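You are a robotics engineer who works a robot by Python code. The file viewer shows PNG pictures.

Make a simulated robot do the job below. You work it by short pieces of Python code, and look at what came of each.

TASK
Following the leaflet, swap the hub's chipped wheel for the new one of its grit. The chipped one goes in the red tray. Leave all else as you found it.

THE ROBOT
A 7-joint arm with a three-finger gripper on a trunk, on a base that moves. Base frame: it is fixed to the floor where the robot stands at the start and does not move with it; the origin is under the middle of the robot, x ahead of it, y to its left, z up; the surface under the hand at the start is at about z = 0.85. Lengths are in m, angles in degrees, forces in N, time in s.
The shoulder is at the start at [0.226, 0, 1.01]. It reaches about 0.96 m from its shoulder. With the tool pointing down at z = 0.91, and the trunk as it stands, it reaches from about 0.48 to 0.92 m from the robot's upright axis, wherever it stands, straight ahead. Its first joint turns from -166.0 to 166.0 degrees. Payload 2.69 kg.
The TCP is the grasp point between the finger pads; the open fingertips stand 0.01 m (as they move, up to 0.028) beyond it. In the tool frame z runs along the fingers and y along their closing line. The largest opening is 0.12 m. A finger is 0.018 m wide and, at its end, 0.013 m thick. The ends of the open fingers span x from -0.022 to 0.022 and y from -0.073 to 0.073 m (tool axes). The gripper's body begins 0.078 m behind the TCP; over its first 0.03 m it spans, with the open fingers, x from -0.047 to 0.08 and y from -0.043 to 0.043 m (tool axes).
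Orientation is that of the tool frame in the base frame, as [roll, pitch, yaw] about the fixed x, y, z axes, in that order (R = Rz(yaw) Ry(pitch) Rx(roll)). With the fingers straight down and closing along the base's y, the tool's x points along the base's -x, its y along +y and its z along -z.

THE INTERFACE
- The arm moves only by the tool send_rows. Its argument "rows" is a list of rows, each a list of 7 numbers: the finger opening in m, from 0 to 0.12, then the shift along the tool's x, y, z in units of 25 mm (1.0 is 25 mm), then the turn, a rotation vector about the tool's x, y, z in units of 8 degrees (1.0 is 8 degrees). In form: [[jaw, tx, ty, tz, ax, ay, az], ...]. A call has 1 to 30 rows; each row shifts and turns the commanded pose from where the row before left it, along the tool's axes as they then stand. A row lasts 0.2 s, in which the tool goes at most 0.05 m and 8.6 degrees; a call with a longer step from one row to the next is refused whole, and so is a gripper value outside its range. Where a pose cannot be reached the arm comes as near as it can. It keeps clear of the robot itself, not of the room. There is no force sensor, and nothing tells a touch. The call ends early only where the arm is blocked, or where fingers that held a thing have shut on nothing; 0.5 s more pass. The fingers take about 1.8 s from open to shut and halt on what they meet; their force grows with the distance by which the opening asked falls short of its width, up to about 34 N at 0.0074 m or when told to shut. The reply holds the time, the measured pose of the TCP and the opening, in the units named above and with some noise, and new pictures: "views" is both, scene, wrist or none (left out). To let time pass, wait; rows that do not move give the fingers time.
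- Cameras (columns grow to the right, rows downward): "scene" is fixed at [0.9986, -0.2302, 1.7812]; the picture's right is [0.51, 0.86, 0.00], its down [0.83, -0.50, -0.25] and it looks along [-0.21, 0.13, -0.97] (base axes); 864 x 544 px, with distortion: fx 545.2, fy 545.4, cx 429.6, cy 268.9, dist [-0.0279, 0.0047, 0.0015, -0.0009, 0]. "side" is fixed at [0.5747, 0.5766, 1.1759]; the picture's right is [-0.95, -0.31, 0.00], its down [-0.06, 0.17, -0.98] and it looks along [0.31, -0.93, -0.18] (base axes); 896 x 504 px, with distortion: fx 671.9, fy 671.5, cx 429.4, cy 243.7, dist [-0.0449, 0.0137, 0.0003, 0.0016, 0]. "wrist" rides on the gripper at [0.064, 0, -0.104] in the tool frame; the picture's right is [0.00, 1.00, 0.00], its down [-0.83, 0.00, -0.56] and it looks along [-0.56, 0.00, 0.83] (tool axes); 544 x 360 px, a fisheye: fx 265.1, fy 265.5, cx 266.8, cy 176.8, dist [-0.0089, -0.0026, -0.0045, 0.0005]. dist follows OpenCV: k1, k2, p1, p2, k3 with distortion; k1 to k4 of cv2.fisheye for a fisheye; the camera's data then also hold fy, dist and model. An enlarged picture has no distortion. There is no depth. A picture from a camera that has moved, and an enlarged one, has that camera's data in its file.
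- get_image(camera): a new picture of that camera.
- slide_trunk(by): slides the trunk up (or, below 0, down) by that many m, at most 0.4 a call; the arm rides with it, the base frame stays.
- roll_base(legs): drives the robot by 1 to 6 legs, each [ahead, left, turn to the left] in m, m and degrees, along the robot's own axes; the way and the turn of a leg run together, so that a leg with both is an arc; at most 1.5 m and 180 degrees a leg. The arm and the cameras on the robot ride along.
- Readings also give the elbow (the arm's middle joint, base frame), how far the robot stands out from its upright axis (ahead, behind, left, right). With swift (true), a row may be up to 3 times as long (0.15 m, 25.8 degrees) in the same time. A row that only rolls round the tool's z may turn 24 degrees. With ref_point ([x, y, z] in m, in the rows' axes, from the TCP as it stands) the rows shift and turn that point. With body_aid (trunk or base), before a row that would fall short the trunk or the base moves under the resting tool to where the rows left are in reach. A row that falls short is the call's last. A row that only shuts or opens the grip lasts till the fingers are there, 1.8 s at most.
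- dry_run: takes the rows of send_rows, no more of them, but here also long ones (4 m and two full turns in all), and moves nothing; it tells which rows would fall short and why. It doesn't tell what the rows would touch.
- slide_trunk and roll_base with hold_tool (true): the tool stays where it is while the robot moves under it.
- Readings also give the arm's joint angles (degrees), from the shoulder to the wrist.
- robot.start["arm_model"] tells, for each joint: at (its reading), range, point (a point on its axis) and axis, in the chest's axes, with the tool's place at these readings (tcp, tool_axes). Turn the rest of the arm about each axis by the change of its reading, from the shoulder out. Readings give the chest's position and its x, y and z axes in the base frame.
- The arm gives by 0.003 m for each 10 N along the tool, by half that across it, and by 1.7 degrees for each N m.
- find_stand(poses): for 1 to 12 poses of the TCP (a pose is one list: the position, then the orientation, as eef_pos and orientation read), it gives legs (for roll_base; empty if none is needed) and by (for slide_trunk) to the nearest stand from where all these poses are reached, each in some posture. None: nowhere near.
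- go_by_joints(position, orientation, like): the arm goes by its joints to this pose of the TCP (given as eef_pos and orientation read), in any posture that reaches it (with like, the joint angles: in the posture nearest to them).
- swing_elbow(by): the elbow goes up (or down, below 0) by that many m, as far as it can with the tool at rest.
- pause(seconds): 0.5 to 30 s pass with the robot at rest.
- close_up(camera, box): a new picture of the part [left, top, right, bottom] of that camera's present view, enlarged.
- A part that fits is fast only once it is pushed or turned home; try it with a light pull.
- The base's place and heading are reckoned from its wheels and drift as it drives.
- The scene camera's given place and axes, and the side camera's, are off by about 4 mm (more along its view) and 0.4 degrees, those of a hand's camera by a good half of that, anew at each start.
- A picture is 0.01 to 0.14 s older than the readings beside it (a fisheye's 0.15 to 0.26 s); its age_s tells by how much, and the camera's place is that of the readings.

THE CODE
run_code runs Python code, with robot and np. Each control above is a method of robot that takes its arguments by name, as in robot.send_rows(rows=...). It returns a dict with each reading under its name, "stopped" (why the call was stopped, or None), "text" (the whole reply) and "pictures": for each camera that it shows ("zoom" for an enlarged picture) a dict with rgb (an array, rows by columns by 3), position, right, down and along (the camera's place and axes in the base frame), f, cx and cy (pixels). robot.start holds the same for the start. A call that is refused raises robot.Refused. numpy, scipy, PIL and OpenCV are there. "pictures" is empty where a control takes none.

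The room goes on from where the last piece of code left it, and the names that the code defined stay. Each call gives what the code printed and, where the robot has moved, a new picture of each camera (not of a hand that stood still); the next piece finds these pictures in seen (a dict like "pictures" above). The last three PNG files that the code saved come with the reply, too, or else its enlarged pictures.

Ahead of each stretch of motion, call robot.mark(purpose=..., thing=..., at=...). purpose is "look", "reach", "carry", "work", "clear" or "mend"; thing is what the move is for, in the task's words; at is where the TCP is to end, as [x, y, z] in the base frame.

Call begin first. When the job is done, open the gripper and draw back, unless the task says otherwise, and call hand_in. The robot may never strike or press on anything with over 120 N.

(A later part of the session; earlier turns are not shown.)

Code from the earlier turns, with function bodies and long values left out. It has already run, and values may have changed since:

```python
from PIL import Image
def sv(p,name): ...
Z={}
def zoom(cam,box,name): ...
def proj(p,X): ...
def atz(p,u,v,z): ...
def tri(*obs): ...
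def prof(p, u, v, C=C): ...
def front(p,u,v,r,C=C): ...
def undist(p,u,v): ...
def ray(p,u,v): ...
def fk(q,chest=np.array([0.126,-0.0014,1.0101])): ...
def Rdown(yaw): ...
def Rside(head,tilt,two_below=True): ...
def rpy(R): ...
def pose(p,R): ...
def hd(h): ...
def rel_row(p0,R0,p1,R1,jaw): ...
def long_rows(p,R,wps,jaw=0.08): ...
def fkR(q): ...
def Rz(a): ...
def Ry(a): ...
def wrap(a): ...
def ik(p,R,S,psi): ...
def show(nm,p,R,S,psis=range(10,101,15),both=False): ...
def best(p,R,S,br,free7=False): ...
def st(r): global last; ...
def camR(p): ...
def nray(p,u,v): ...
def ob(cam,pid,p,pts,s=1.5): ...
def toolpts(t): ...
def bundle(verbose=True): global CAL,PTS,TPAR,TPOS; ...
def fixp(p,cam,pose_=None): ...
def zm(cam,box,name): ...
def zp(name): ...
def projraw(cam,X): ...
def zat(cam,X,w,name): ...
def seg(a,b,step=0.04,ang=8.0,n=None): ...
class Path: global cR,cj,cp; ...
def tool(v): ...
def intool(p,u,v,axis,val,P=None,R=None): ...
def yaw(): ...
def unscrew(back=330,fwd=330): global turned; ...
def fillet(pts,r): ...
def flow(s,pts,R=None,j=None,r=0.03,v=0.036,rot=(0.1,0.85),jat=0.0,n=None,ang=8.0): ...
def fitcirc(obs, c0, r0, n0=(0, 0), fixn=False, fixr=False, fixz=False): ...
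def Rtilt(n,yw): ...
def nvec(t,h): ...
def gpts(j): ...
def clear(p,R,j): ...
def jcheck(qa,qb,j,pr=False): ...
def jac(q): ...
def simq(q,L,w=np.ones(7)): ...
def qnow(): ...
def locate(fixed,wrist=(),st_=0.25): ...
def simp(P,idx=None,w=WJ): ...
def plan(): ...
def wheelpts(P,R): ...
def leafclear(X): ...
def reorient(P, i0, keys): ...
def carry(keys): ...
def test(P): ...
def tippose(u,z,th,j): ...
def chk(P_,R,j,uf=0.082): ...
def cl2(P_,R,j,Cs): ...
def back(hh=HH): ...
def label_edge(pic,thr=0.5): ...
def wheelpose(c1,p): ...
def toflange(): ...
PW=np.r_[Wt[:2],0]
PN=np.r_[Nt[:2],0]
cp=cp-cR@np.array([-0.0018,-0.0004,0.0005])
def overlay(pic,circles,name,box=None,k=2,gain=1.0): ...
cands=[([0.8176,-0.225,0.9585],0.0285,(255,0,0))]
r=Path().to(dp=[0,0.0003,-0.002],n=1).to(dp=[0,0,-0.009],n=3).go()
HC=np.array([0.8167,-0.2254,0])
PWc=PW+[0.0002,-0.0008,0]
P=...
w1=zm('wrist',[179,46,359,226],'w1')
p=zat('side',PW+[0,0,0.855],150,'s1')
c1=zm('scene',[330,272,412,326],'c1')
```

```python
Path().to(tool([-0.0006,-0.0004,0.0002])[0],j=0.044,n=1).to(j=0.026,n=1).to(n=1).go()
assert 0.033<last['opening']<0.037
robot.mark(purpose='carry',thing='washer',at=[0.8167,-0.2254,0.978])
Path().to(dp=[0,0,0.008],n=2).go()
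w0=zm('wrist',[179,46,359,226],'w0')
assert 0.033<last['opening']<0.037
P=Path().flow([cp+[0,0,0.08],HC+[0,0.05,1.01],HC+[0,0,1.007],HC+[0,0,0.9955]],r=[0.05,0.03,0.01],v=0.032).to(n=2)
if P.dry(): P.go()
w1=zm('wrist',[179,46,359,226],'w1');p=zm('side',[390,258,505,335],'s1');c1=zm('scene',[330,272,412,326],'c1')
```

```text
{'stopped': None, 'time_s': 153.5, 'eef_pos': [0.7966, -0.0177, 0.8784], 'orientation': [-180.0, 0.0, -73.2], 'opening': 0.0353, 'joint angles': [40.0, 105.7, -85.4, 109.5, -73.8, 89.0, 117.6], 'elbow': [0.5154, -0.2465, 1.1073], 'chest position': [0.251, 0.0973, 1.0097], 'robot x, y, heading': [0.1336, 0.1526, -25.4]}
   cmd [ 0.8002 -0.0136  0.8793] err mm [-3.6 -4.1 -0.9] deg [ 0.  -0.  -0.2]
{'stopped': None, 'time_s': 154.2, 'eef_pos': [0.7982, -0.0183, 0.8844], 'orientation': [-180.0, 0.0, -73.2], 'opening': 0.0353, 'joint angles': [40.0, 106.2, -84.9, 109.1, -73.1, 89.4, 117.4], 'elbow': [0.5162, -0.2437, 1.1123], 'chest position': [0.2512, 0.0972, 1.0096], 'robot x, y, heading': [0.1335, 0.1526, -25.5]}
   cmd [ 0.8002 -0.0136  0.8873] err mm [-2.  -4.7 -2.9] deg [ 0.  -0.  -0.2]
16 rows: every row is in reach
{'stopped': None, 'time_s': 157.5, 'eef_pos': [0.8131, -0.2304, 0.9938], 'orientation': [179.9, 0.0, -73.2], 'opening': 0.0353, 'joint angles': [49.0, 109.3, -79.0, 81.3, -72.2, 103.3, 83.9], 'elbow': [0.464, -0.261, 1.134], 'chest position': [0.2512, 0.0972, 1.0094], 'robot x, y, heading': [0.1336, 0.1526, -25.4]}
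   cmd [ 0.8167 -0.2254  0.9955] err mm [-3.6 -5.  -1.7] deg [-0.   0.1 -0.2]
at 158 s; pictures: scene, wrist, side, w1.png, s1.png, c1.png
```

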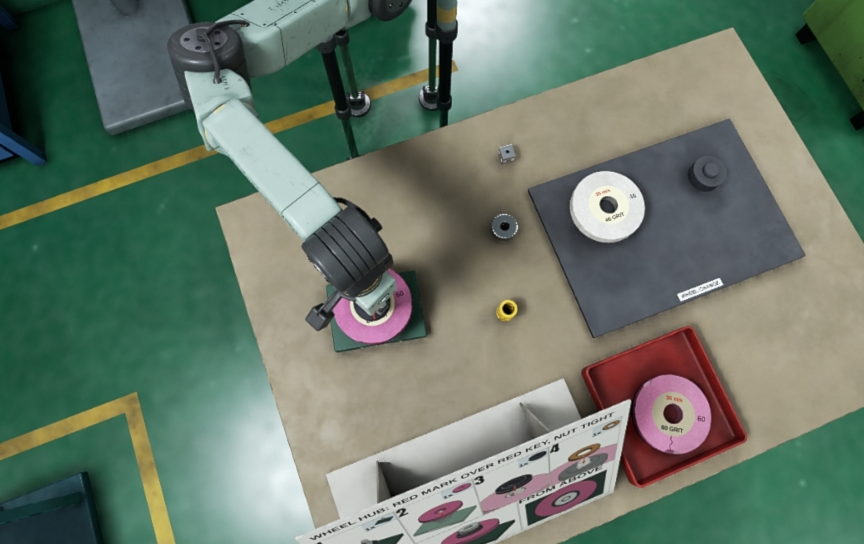

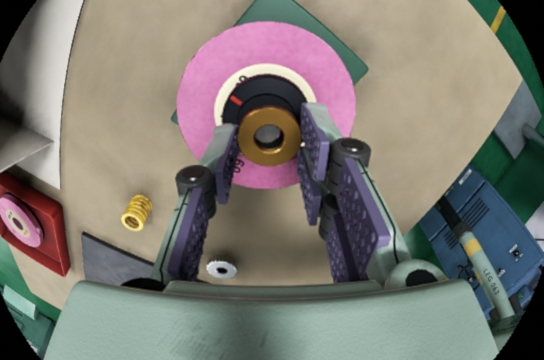

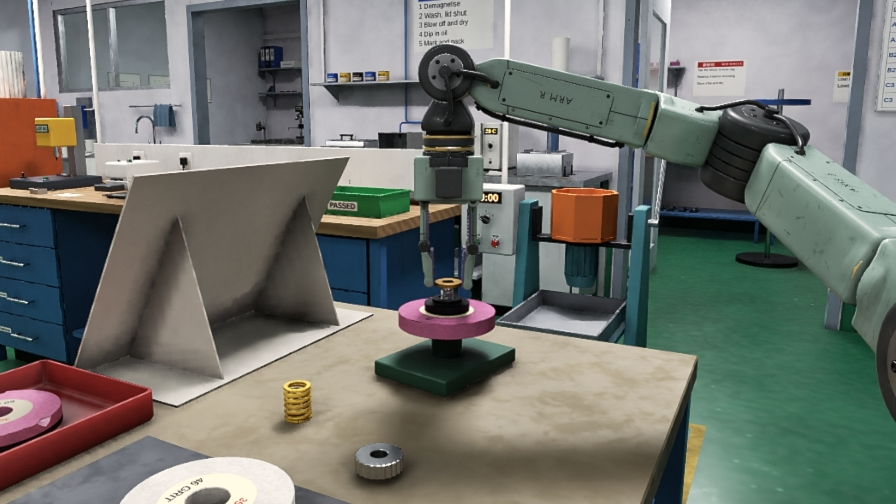

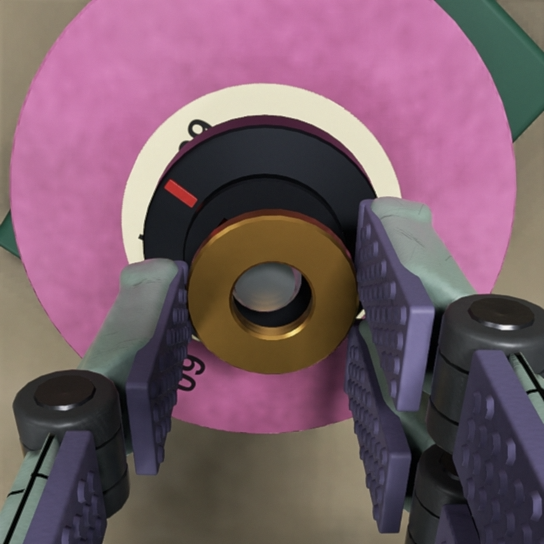

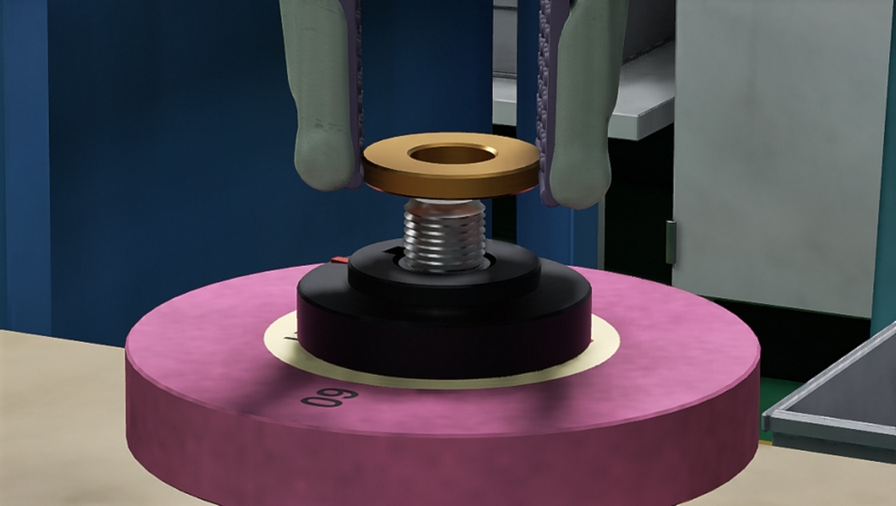

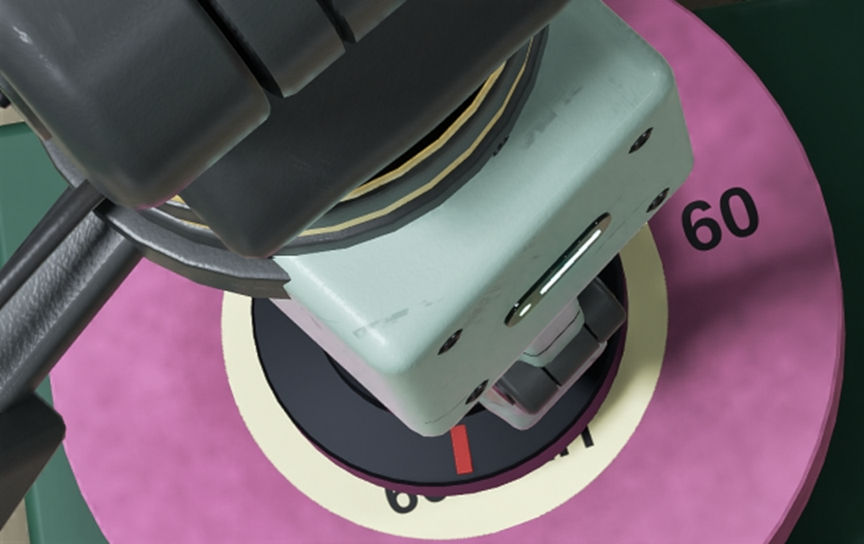

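```python
r=Path().to(tool([0.0003,-0.0014,0.002])[0],n=1).to(dp=[0,0,-0.007],n=3).to(n=1).go()
p0=zm('side',[390,258,505,335],'s0')
assert r['eef_pos'][2]-cp[2]<0.0 and 0.034<last['opening']<0.0365
Path().to(dp=[0,0,-0.0084],n=3).to(n=1).go()
w1=zm('wrist',[179,46,359,226],'w1');p=zm('side',[390,258,505,335],'s1')
```

```text
{'stopped': None, 'time_s': 158.6, 'eef_pos': [0.8137, -0.2297, 0.9833], 'orientation': [-180.0, 0.0, -73.2], 'opening': 0.0353, 'joint angles': [49.0, 108.6, -79.6, 82.0, -72.7, 102.4, 84.2], 'elbow': [0.4634, -0.2639, 1.1302], 'chest position': [0.2513, 0.0972, 1.0094], 'robot x, y, heading': [0.1336, 0.1526, -25.4]}
   cmd [ 0.8181 -0.2253  0.9865] err mm [-4.4 -4.4 -3.2] deg [ 0.  -0.  -0.2]
{'stopped': None, 'time_s': 159.5, 'eef_pos': [0.8136, -0.2296, 0.9764], 'orientation': [-180.0, -0.1, -73.2], 'opening': 0.0353, 'joint angles': [49.2, 108.1, -80.0, 82.6, -73.1, 101.8, 84.4], 'elbow': [0.4669, -0.2644, 1.1286], 'chest position': [0.251, 0.0973, 1.0096], 'robot x, y, heading': [0.1336, 0.1526, -25.4]}
   cmd [ 0.8181 -0.2253  0.9781] err mm [-4.5 -4.3 -1.7] deg [-0.1 -0.  -0.2]
at 160 s; pictures: scene, wrist, side, s0.png, w1.png, s1.png
```

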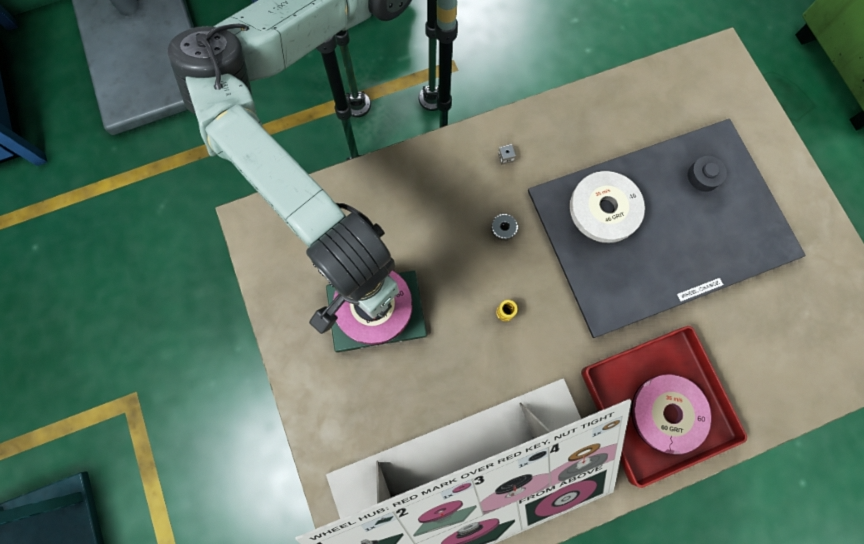

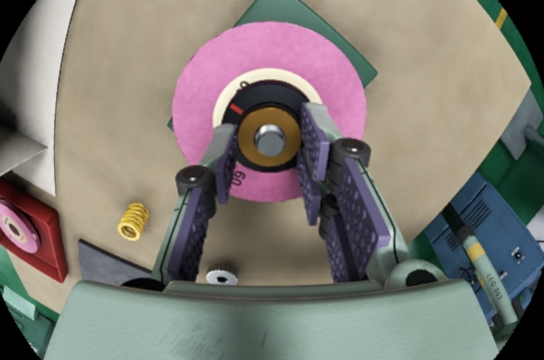

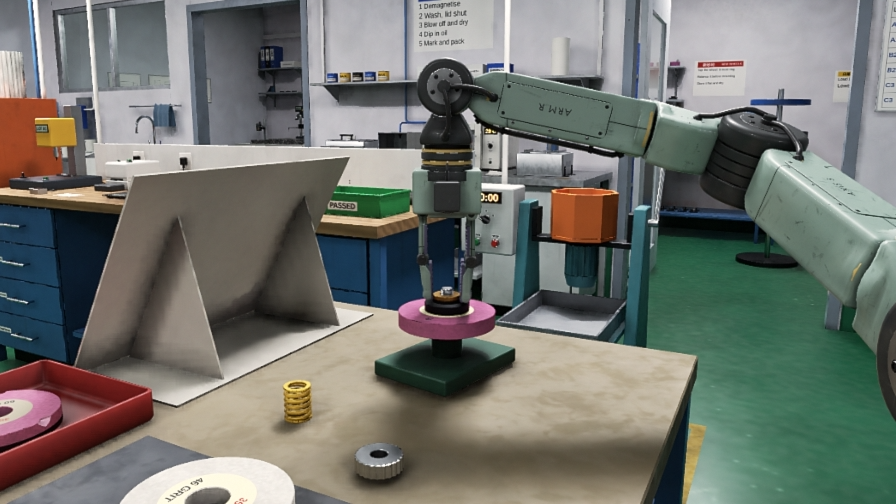

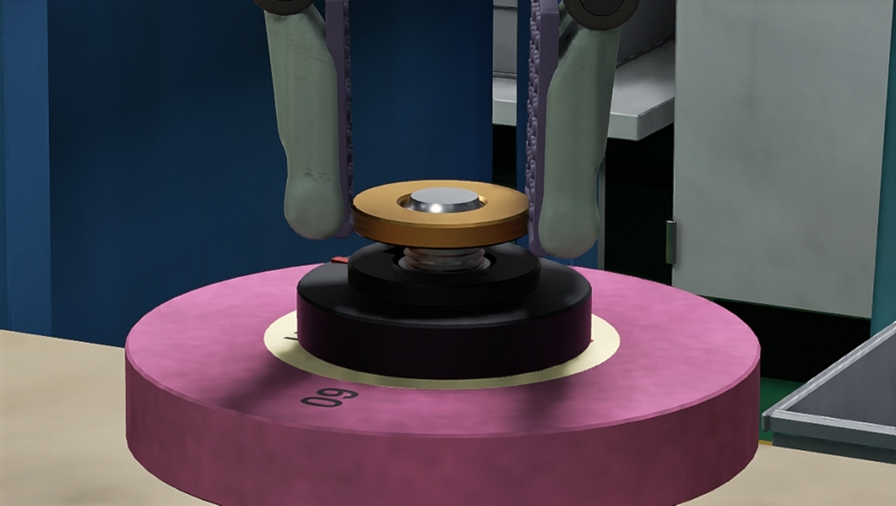

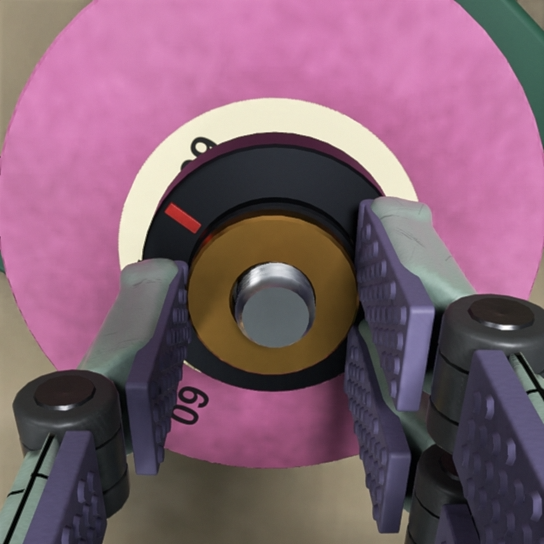

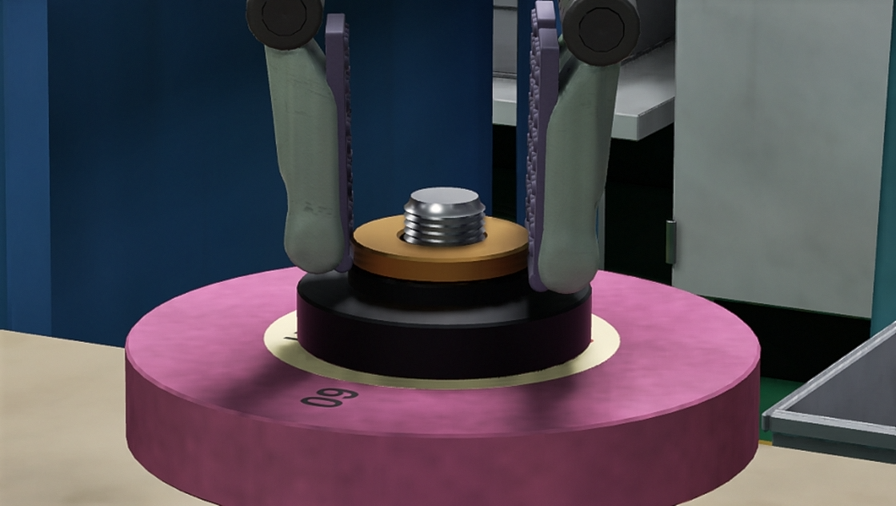

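```python
HC=np.array([0.8175,-0.2255,0]);PNc=PN+[0.0003,-0.0003,0]
robot.mark(purpose='clear',thing='washer',at=[0.8175,-0.2255,1.01])
Path().to(j=0.05,n=1).go()
robot.mark(purpose='reach',thing='nut',at=[float(x) for x in PNc+[0,0,0.8805]])
P=Path().flow([cp+[0,0,0.035],HC+[0,0.06,1.012],PNc+[0,0,0.96],PNc+[0,0,0.8805]],R=115,r=[0.015,0.03,0.05],j=0.06,jat=0.3,rot=(0.1,0.9),ang=8.4).to(n=2)
print([tuple(map(float,clear(*l)))[1] for l in P.L])
if P.dry(): P.go()
w1=zm('wrist',[169,46,369,246],'w1');p=zm('side',[390,258,505,335],'s1');c1=zm('scene',[330,272,412,326],'c1')
print(proj(w1,tool([0,0,0.0137])),yaw())
```

```text
{'stopped': None, 'time_s': 160.4, 'eef_pos': [0.8141, -0.2296, 0.9752], 'orientation': [-180.0, -0.1, -73.3], 'opening': 0.0499, 'joint angles': [49.3, 108.0, -80.1, 82.8, -73.2, 101.6, 84.5], 'elbow': [0.464, -0.2657, 1.1261], 'chest position': [0.2512, 0.0972, 1.0094], 'robot x, y, heading': [0.1335, 0.1526, -25.4]}
   cmd [ 0.8181 -0.2253  0.9781] err mm [-4.  -4.3 -2.9] deg [-0.1 -0.  -0.3]
[0.015, 0.015, 0.015, 0.022, 0.023, 0.022, 0.03, 0.039, 0.042, 0.062, 0.09, 0.12, 0.143, 0.15, 0.151, 0.151, 0.152, 0.153, 0.153, 0.153, 0.153]
20 rows: every row is in reach
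{'stopped': None, 'time_s': 164.5, 'eef_pos': [0.8012, 0.0387, 0.8779], 'orientation': [-179.8, 0.3, 41.7], 'opening': 0.0599, 'joint angles': [32.1, 98.6, -80.5, 109.7, -78.6, 96.2, 11.7], 'elbow': [0.5612, -0.2281, 1.069], 'chest position': [0.2513, 0.0972, 1.0093], 'robot x, y, heading': [0.1336, 0.1526, -25.4]}
   cmd [0.8032 0.0429 0.8805] err mm [-2.  -4.2 -2.6] deg [-0.1  0.4 -0.3]
[[270.8219 303.9712]] -138.00000000000003
at 165 s; pictures: scene, wrist, side, w1.png, s1.png, c1.png
```

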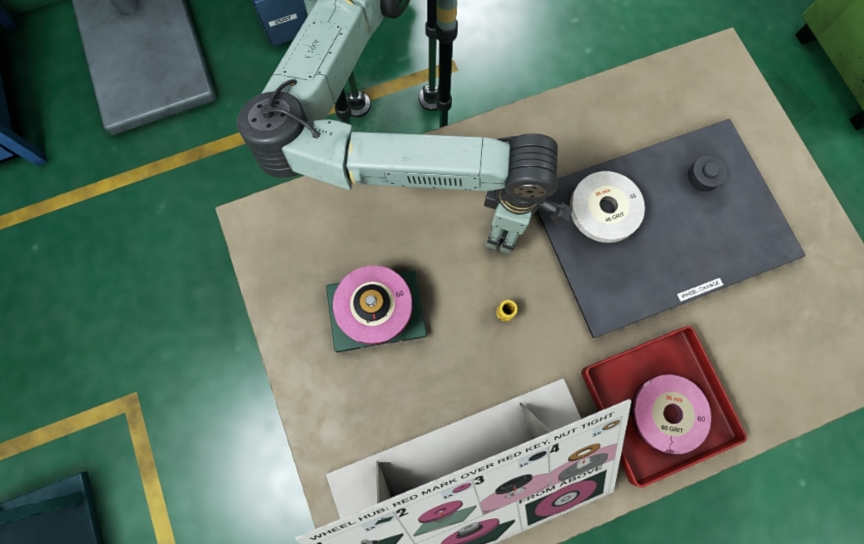

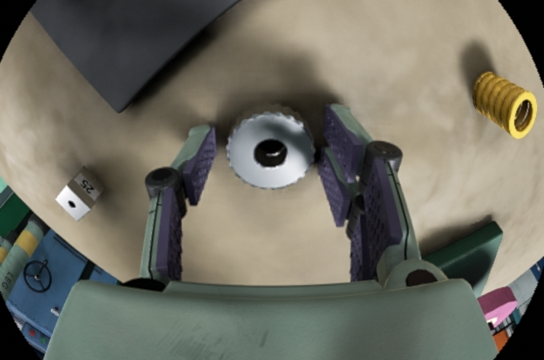

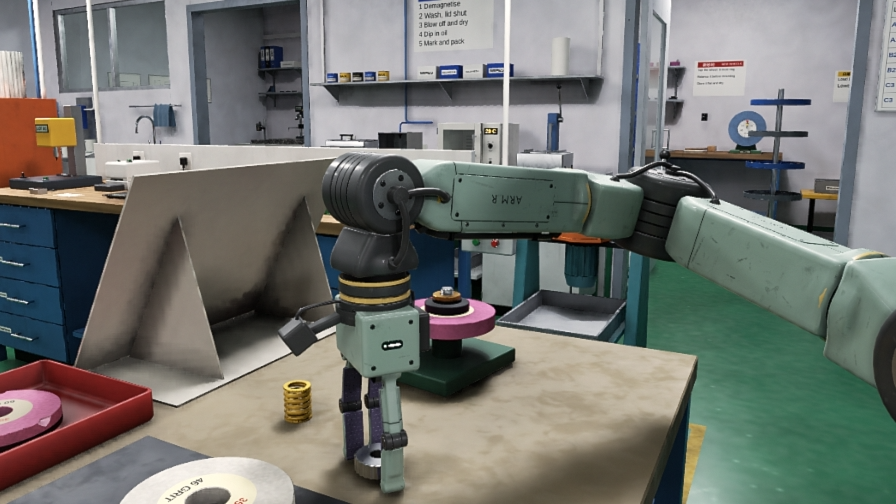

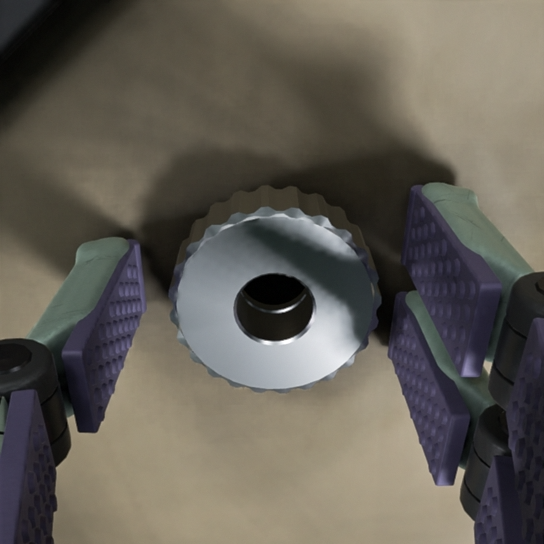

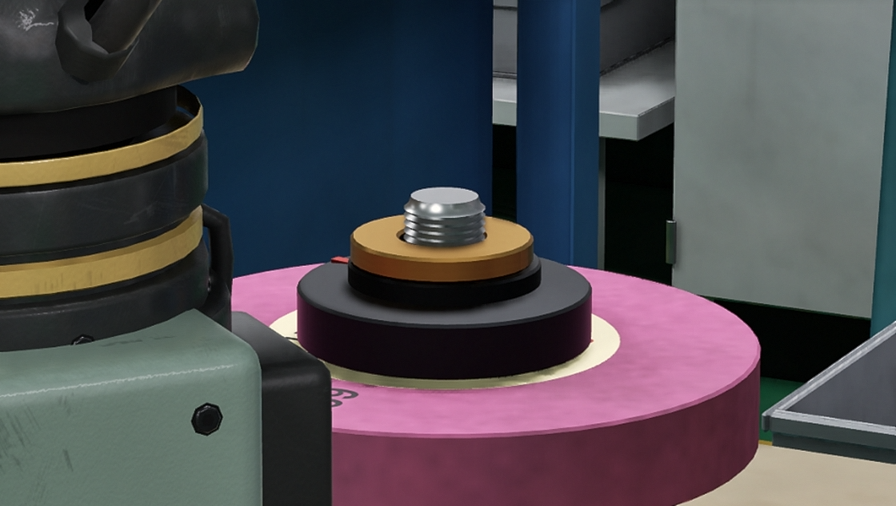

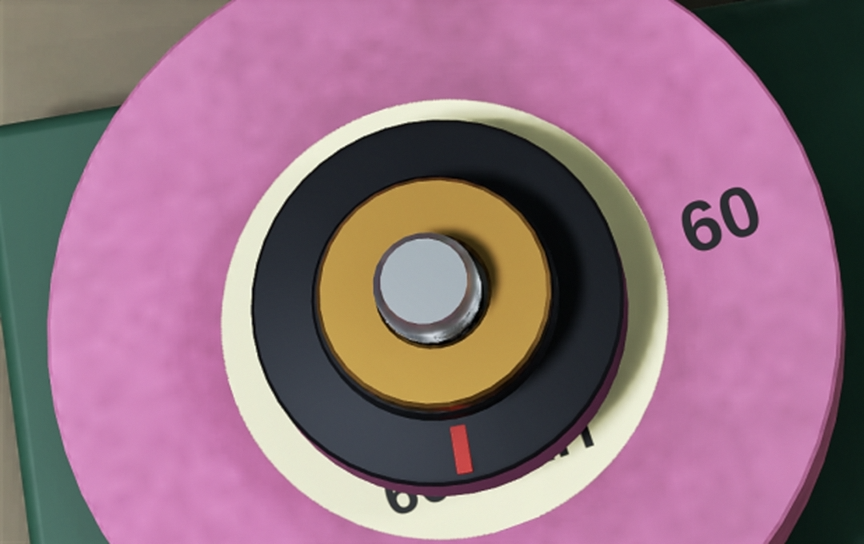

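```python
Path().to(tool([-0.0006,0.0007,-0.0003])[0],j=0.053,n=1).to(j=0.032,n=1).to(n=1).go()
assert 0.043<last['opening']<0.047
robot.mark(purpose='carry',thing='nut',at=[0.8175,-0.2255,0.992])
P=Path().flow([cp+[0,0,0.08],HC+[0,0.05,1.014],HC+[0,0,1.011],HC+[0,0,0.998]],R=132,r=[0.05,0.03,0.01],rot=(0.1,0.9),ang=8.4).to(n=2)
if P.dry(): P.go()
w1=zm('wrist',[169,26,369,226],'w1');p=zm('side',[390,252,505,329],'s1');c1=zm('scene',[330,272,412,326],'c1')
```

```text
{'stopped': None, 'time_s': 165.9, 'eef_pos': [0.7988, 0.0379, 0.8778], 'orientation': [-179.9, 0.3, 41.7], 'opening': 0.0449, 'joint angles': [32.2, 98.7, -80.4, 109.8, -78.5, 96.3, 11.7], 'elbow': [0.5607, -0.2293, 1.0703], 'chest position': [0.2511, 0.0972, 1.0093], 'robot x, y, heading': [0.1335, 0.1526, -25.5]}
   cmd [0.8032 0.042  0.8808] err mm [-4.4 -4.1 -3. ] deg [-0.1  0.3 -0.3]
22 rows: every row is in reach
{'stopped': None, 'time_s': 170.4, 'eef_pos': [0.8142, -0.2296, 0.9941], 'orientation': [180.0, 0.1, 173.7], 'opening': 0.0449, 'joint angles': [47.8, 105.5, -74.5, 80.8, -76.5, 107.3, -162.0], 'elbow': [0.4713, -0.2664, 1.1162], 'chest position': [0.2509, 0.097, 1.0084], 'robot x, y, heading': [0.1336, 0.1526, -25.4]}
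   cmd [ 0.8175 -0.2255  0.998 ] err mm [-3.3 -4.1 -3.9] deg [-0.  -0.1 -0.3]
at 170 s; pictures: scene, wrist, side, w1.png, s1.png, c1.png
```

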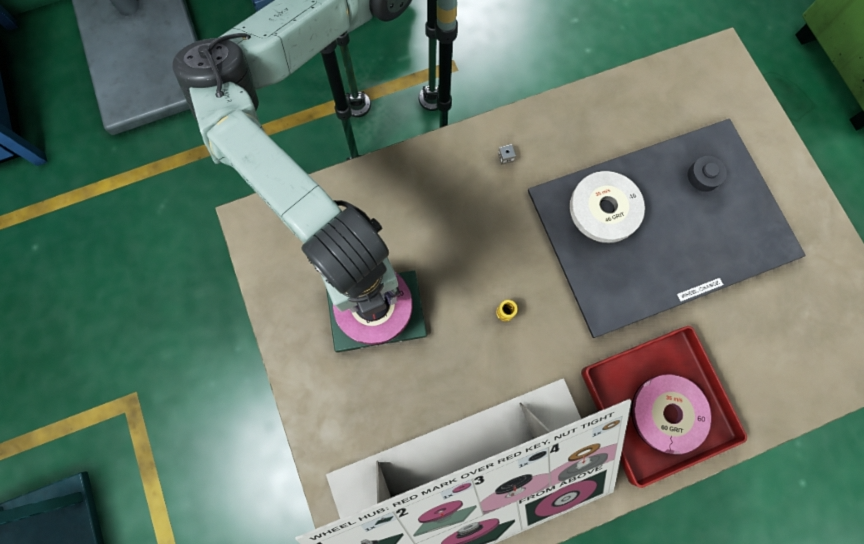

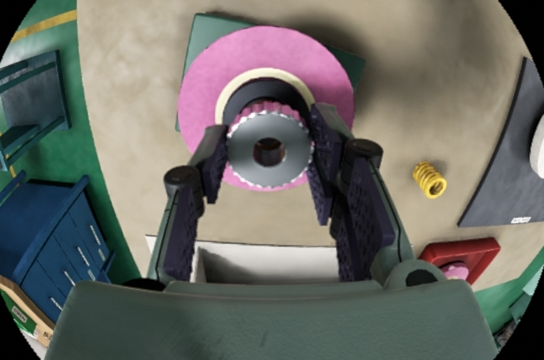

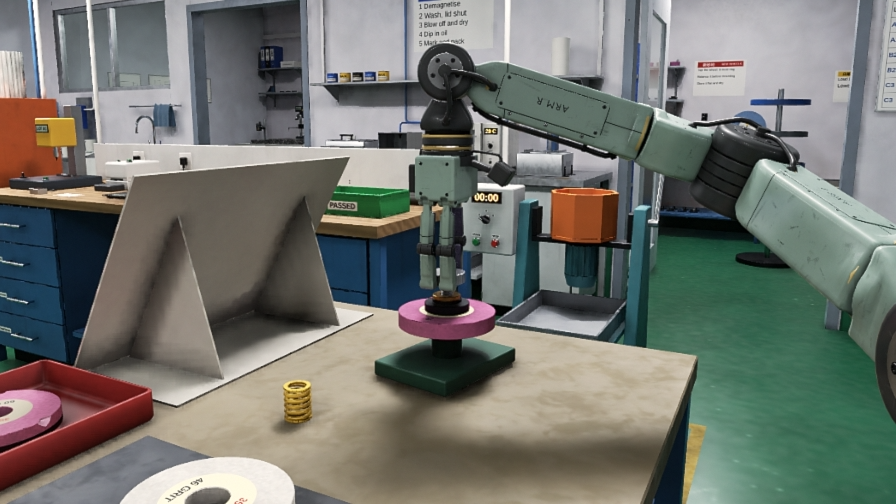

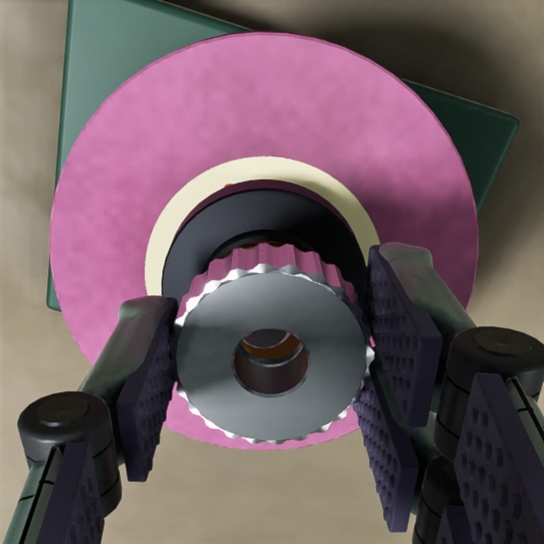

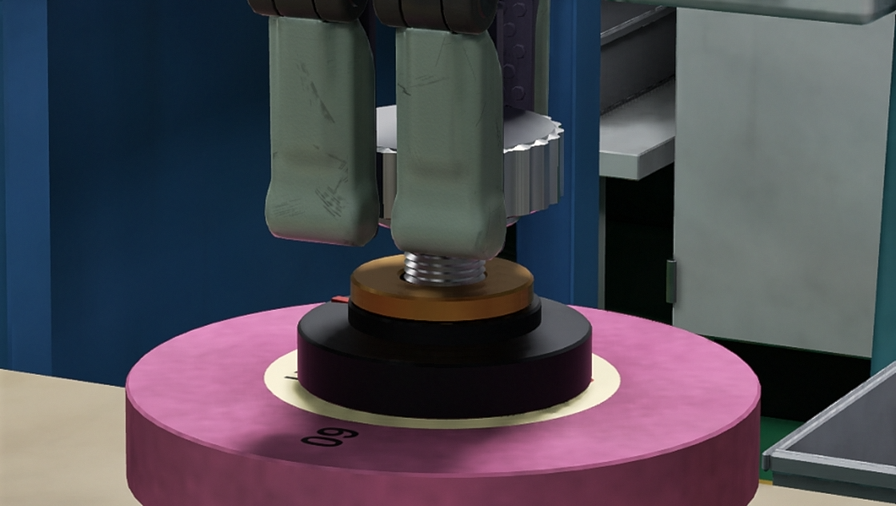

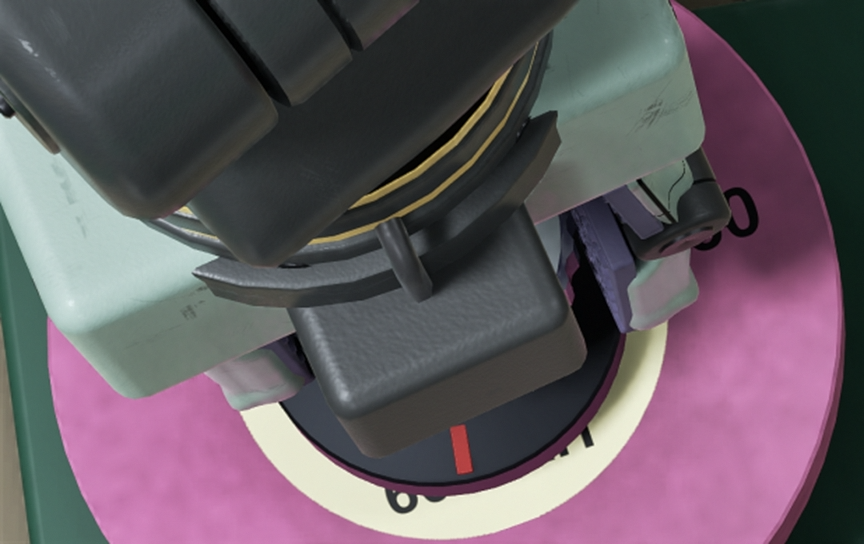

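```python
HC=np.array([0.8179,-0.2266,0])
ZHOME=0.998-0.013
robot.mark(purpose='work',thing='nut',at=[0.8179,-0.2266,ZHOME])
Path().to(HC+[0,0,0.9965],n=1).to(HC+[0,0,ZHOME+0.0068],n=3).to(n=1).go()
p0=zm('side',[390,262,505,339],'s0')
Path().spin(-30,dz=-0.0002,per=10).spin(-300,dz=-0.0017,per=20).to(n=2).go()
screwed=330
p=zm('side',[390,262,505,339],'s1');w1=zm('wrist',[169,26,369,226],'w1')
```

```text
{'stopped': None, 'time_s': 171.5, 'eef_pos': [0.8148, -0.2313, 0.9878], 'orientation': [-180.0, 0.0, 173.6], 'opening': 0.0449, 'joint angles': [47.8, 105.1, -74.8, 81.0, -76.9, 106.9, -162.0], 'elbow': [0.4714, -0.2665, 1.1116], 'chest position': [0.2508, 0.0969, 1.0084], 'robot x, y, heading': [0.1335, 0.1526, -25.5]}
   cmd [ 0.8179 -0.2266  0.9918] err mm [-3.1 -4.7 -4. ] deg [-0.   0.  -0.4]
{'stopped': None, 'time_s': 175.7, 'eef_pos': [0.8143, -0.2316, 0.9868], 'orientation': [-179.9, -0.3, -156.4], 'opening': 0.0449, 'joint angles': [49.7, 115.8, -87.5, 81.3, -64.8, 96.3, 164.4], 'elbow': [0.4583, -0.2473, 1.1695], 'chest position': [0.2507, 0.0969, 1.0111], 'robot x, y, heading': [0.1335, 0.1526, -25.4]}
   cmd [ 0.8179 -0.2266  0.9899] err mm [-3.6 -5.  -3.1] deg [-0.2  0.2 -0.4]
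at 176 s; pictures: scene, wrist, side, s0.png, s1.png, w1.png
```

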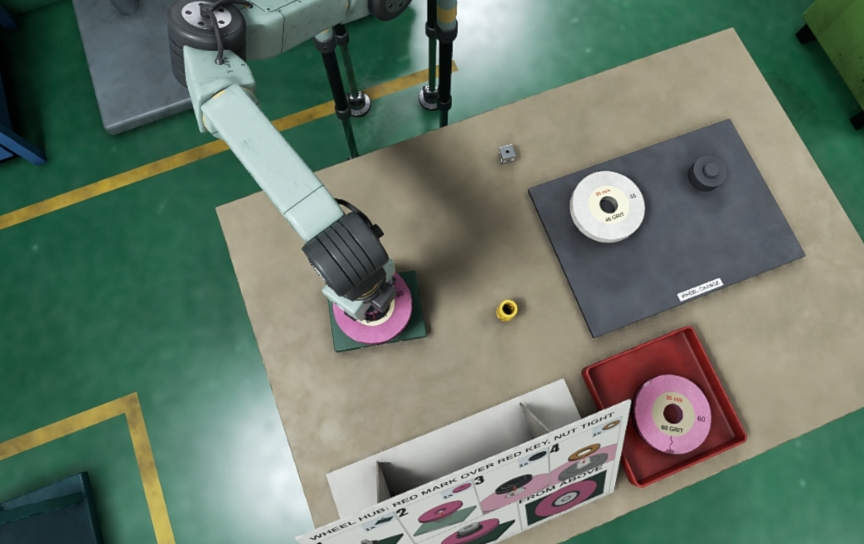

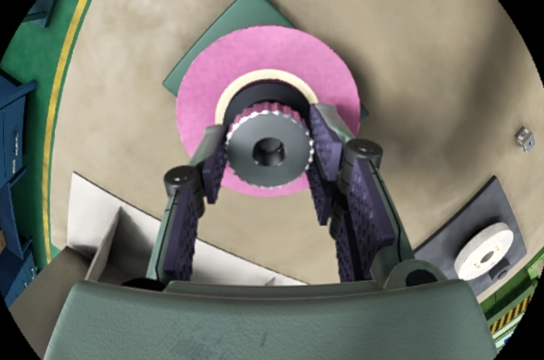

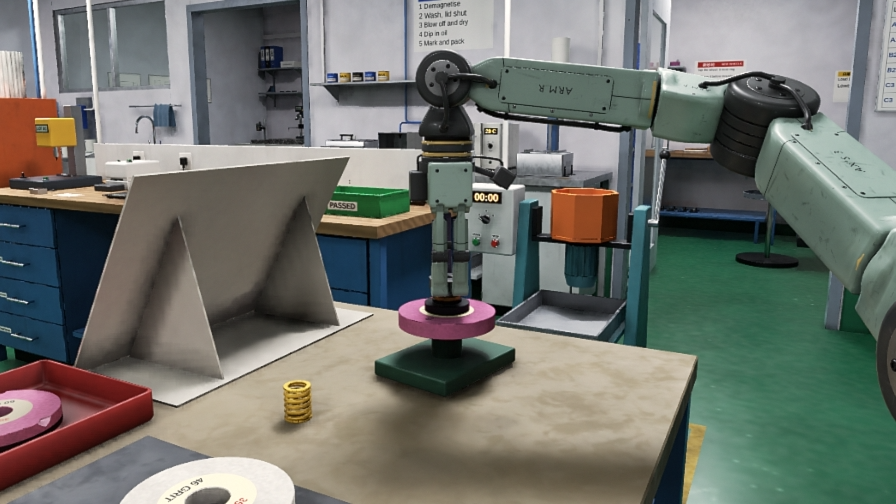

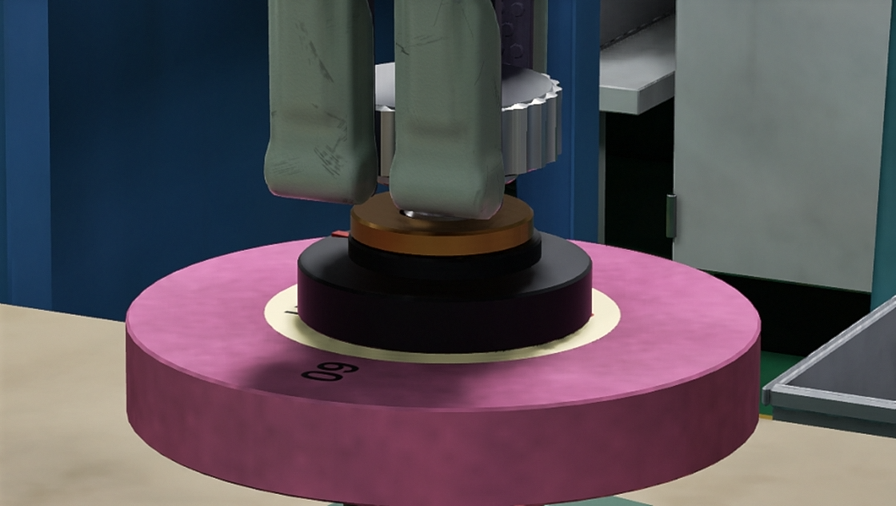

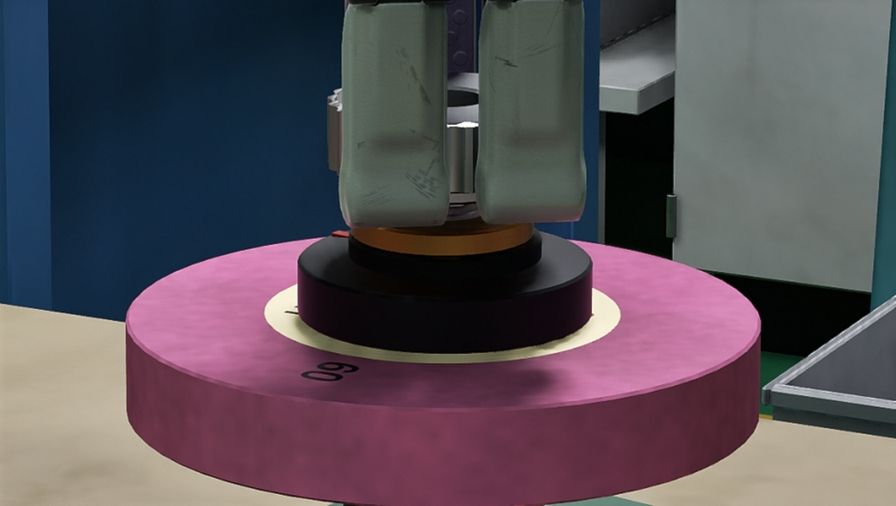

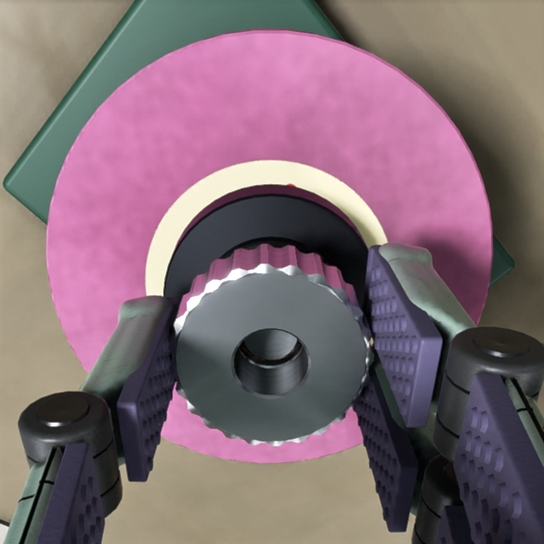

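```python
z0=last['eef_pos'][2]
Path().to(dp=[0,0,0.0032],n=2).to(n=1).go()
p2=zm('side',[390,262,505,339],'s2')
Image.fromarray(np.hstack([p['rgb'][40:300,280:620],p2['rgb'][40:300,280:620]])).save('o.png')
```

```text
{'stopped': None, 'time_s': 176.4, 'eef_pos': [0.8143, -0.2316, 0.9868], 'orientation': [180.0, -0.3, -156.5], 'opening': 0.0449, 'joint angles': [49.7, 115.9, -87.5, 81.3, -64.8, 96.3, 164.5], 'elbow': [0.456, -0.2494, 1.1693], 'chest position': [0.2512, 0.0967, 1.0109], 'robot x, y, heading': [0.1336, 0.1526, -25.4]}
   cmd [ 0.8179 -0.2266  0.9931] err mm [-3.6 -5.  -6.3] deg [-0.1  0.3 -0.5]
at 176 s; pictures: scene, wrist, side, s2.png, o.png
```

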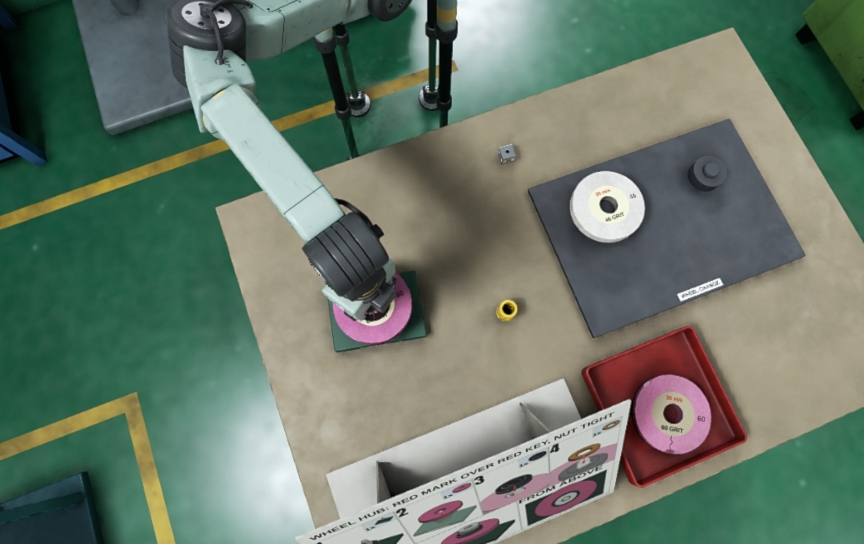

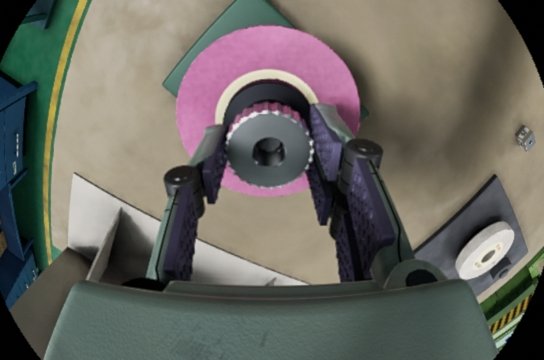

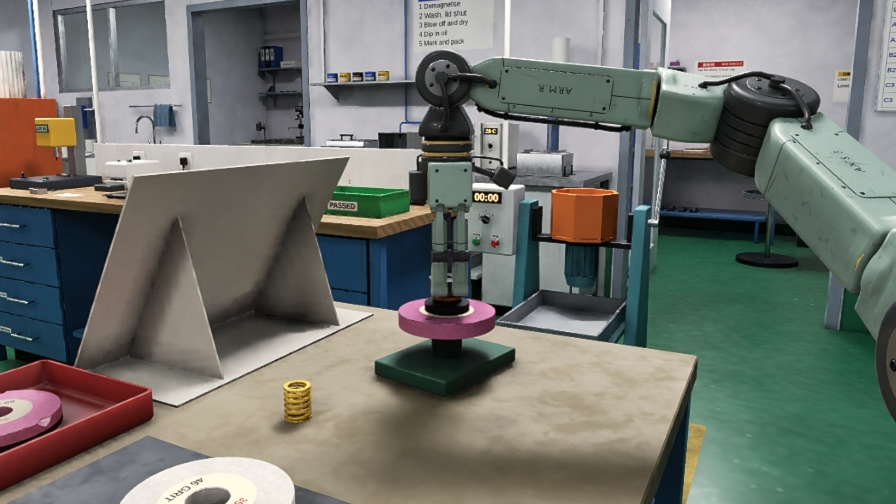

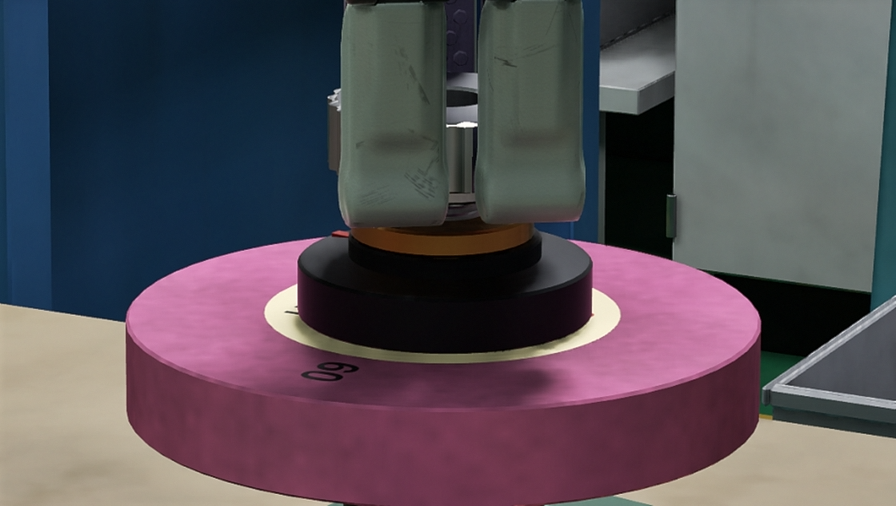

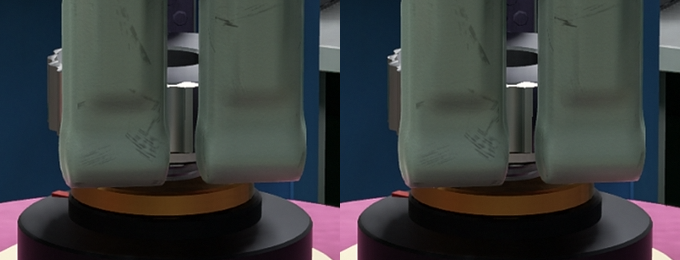

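```python
REM=0.006
def screw(back=330,fwd=330):
    global REM,screwed
    z=ZHOME-0.0015+REM
    Path().to(j=0.06,n=1).spin(back,dz=z-cp[2],per=23.6).to(n=1).to(j=0.03,n=1).go()
    if fwd:
        Path().spin(-fwd,dz=-0.002*fwd/360-0.0003,per=22).to(n=2).go()
    REM-=0.002*fwd/360;screwed+=fwd
screw();p=zm('side',[390,268,505,345],'s1')
screw();p2=zm('side',[390,268,505,345],'s2')
Image.fromarray(np.hstack([x['rgb'][30:260,290:600] for x in (p,p2,Z['hubside'])])).resize((1860,460)).save('o.png')
```

```text
{'stopped': None, 'time_s': 181.2, 'eef_pos': [0.8139, -0.2325, 0.9859], 'orientation': [180.0, 0.0, 174.0], 'opening': 0.0444, 'joint angles': [48.6, 106.3, -76.7, 81.6, -75.2, 105.1, -162.7], 'elbow': [0.4669, -0.2667, 1.12], 'chest position': [0.2504, 0.0979, 1.0093], 'robot x, y, heading': [0.1336, 0.1526, -25.5]}
   cmd [ 0.8179 -0.2266  0.9895] err mm [-4.  -5.9 -3.6] deg [0. 0. 0.]
{'stopped': None, 'time_s': 184.7, 'eef_pos': [0.8127, -0.2317, 0.9845], 'orientation': [179.9, -0.3, -156.4], 'opening': 0.0444, 'joint angles': [49.7, 115.9, -87.8, 81.3, -64.7, 96.2, 164.2], 'elbow': [0.4584, -0.2472, 1.1699], 'chest position': [0.2513, 0.0974, 1.0094], 'robot x, y, heading': [0.1335, 0.1526, -25.4]}
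   cmd [ 0.8179 -0.2266  0.9874] err mm [-5.2 -5.1 -2.9] deg [-0.   0.3 -0.4]
{'stopped': None, 'time_s': 189.7, 'eef_pos': [0.8129, -0.2312, 0.9845], 'orientation': [179.9, 0.2, 173.8], 'opening': 0.0444, 'joint angles': [48.0, 103.9, -74.3, 81.7, -77.9, 107.1, -162.0], 'elbow': [0.4712, -0.2687, 1.1048], 'chest position': [0.2514, 0.0975, 1.0094], 'robot x, y, heading': [0.1335, 0.1526, -25.5]}
   cmd [ 0.8179 -0.2266  0.9877] err mm [-5.  -4.6 -3.2] deg [ 0.1 -0.2 -0.2]
{'stopped': None, 'time_s': 193.2, 'eef_pos': [0.8136, -0.2322, 0.9824], 'orientation': [179.8, -0.5, -156.5], 'opening': 0.0444, 'joint angles': [49.7, 117.4, -89.8, 81.4, -63.0, 94.5, 163.6], 'elbow': [0.4566, -0.2452, 1.178], 'chest position': [0.2513, 0.0975, 1.0097], 'robot x, y, heading': [0.1335, 0.1526, -25.4]}
   cmd [ 0.8179 -0.2266  0.9855] err mm [-4.3 -5.6 -3.1] deg [-0.   0.5 -0.5]
at 193 s; pictures: scene, wrist, side, s1.png, s2.png, o.png
```

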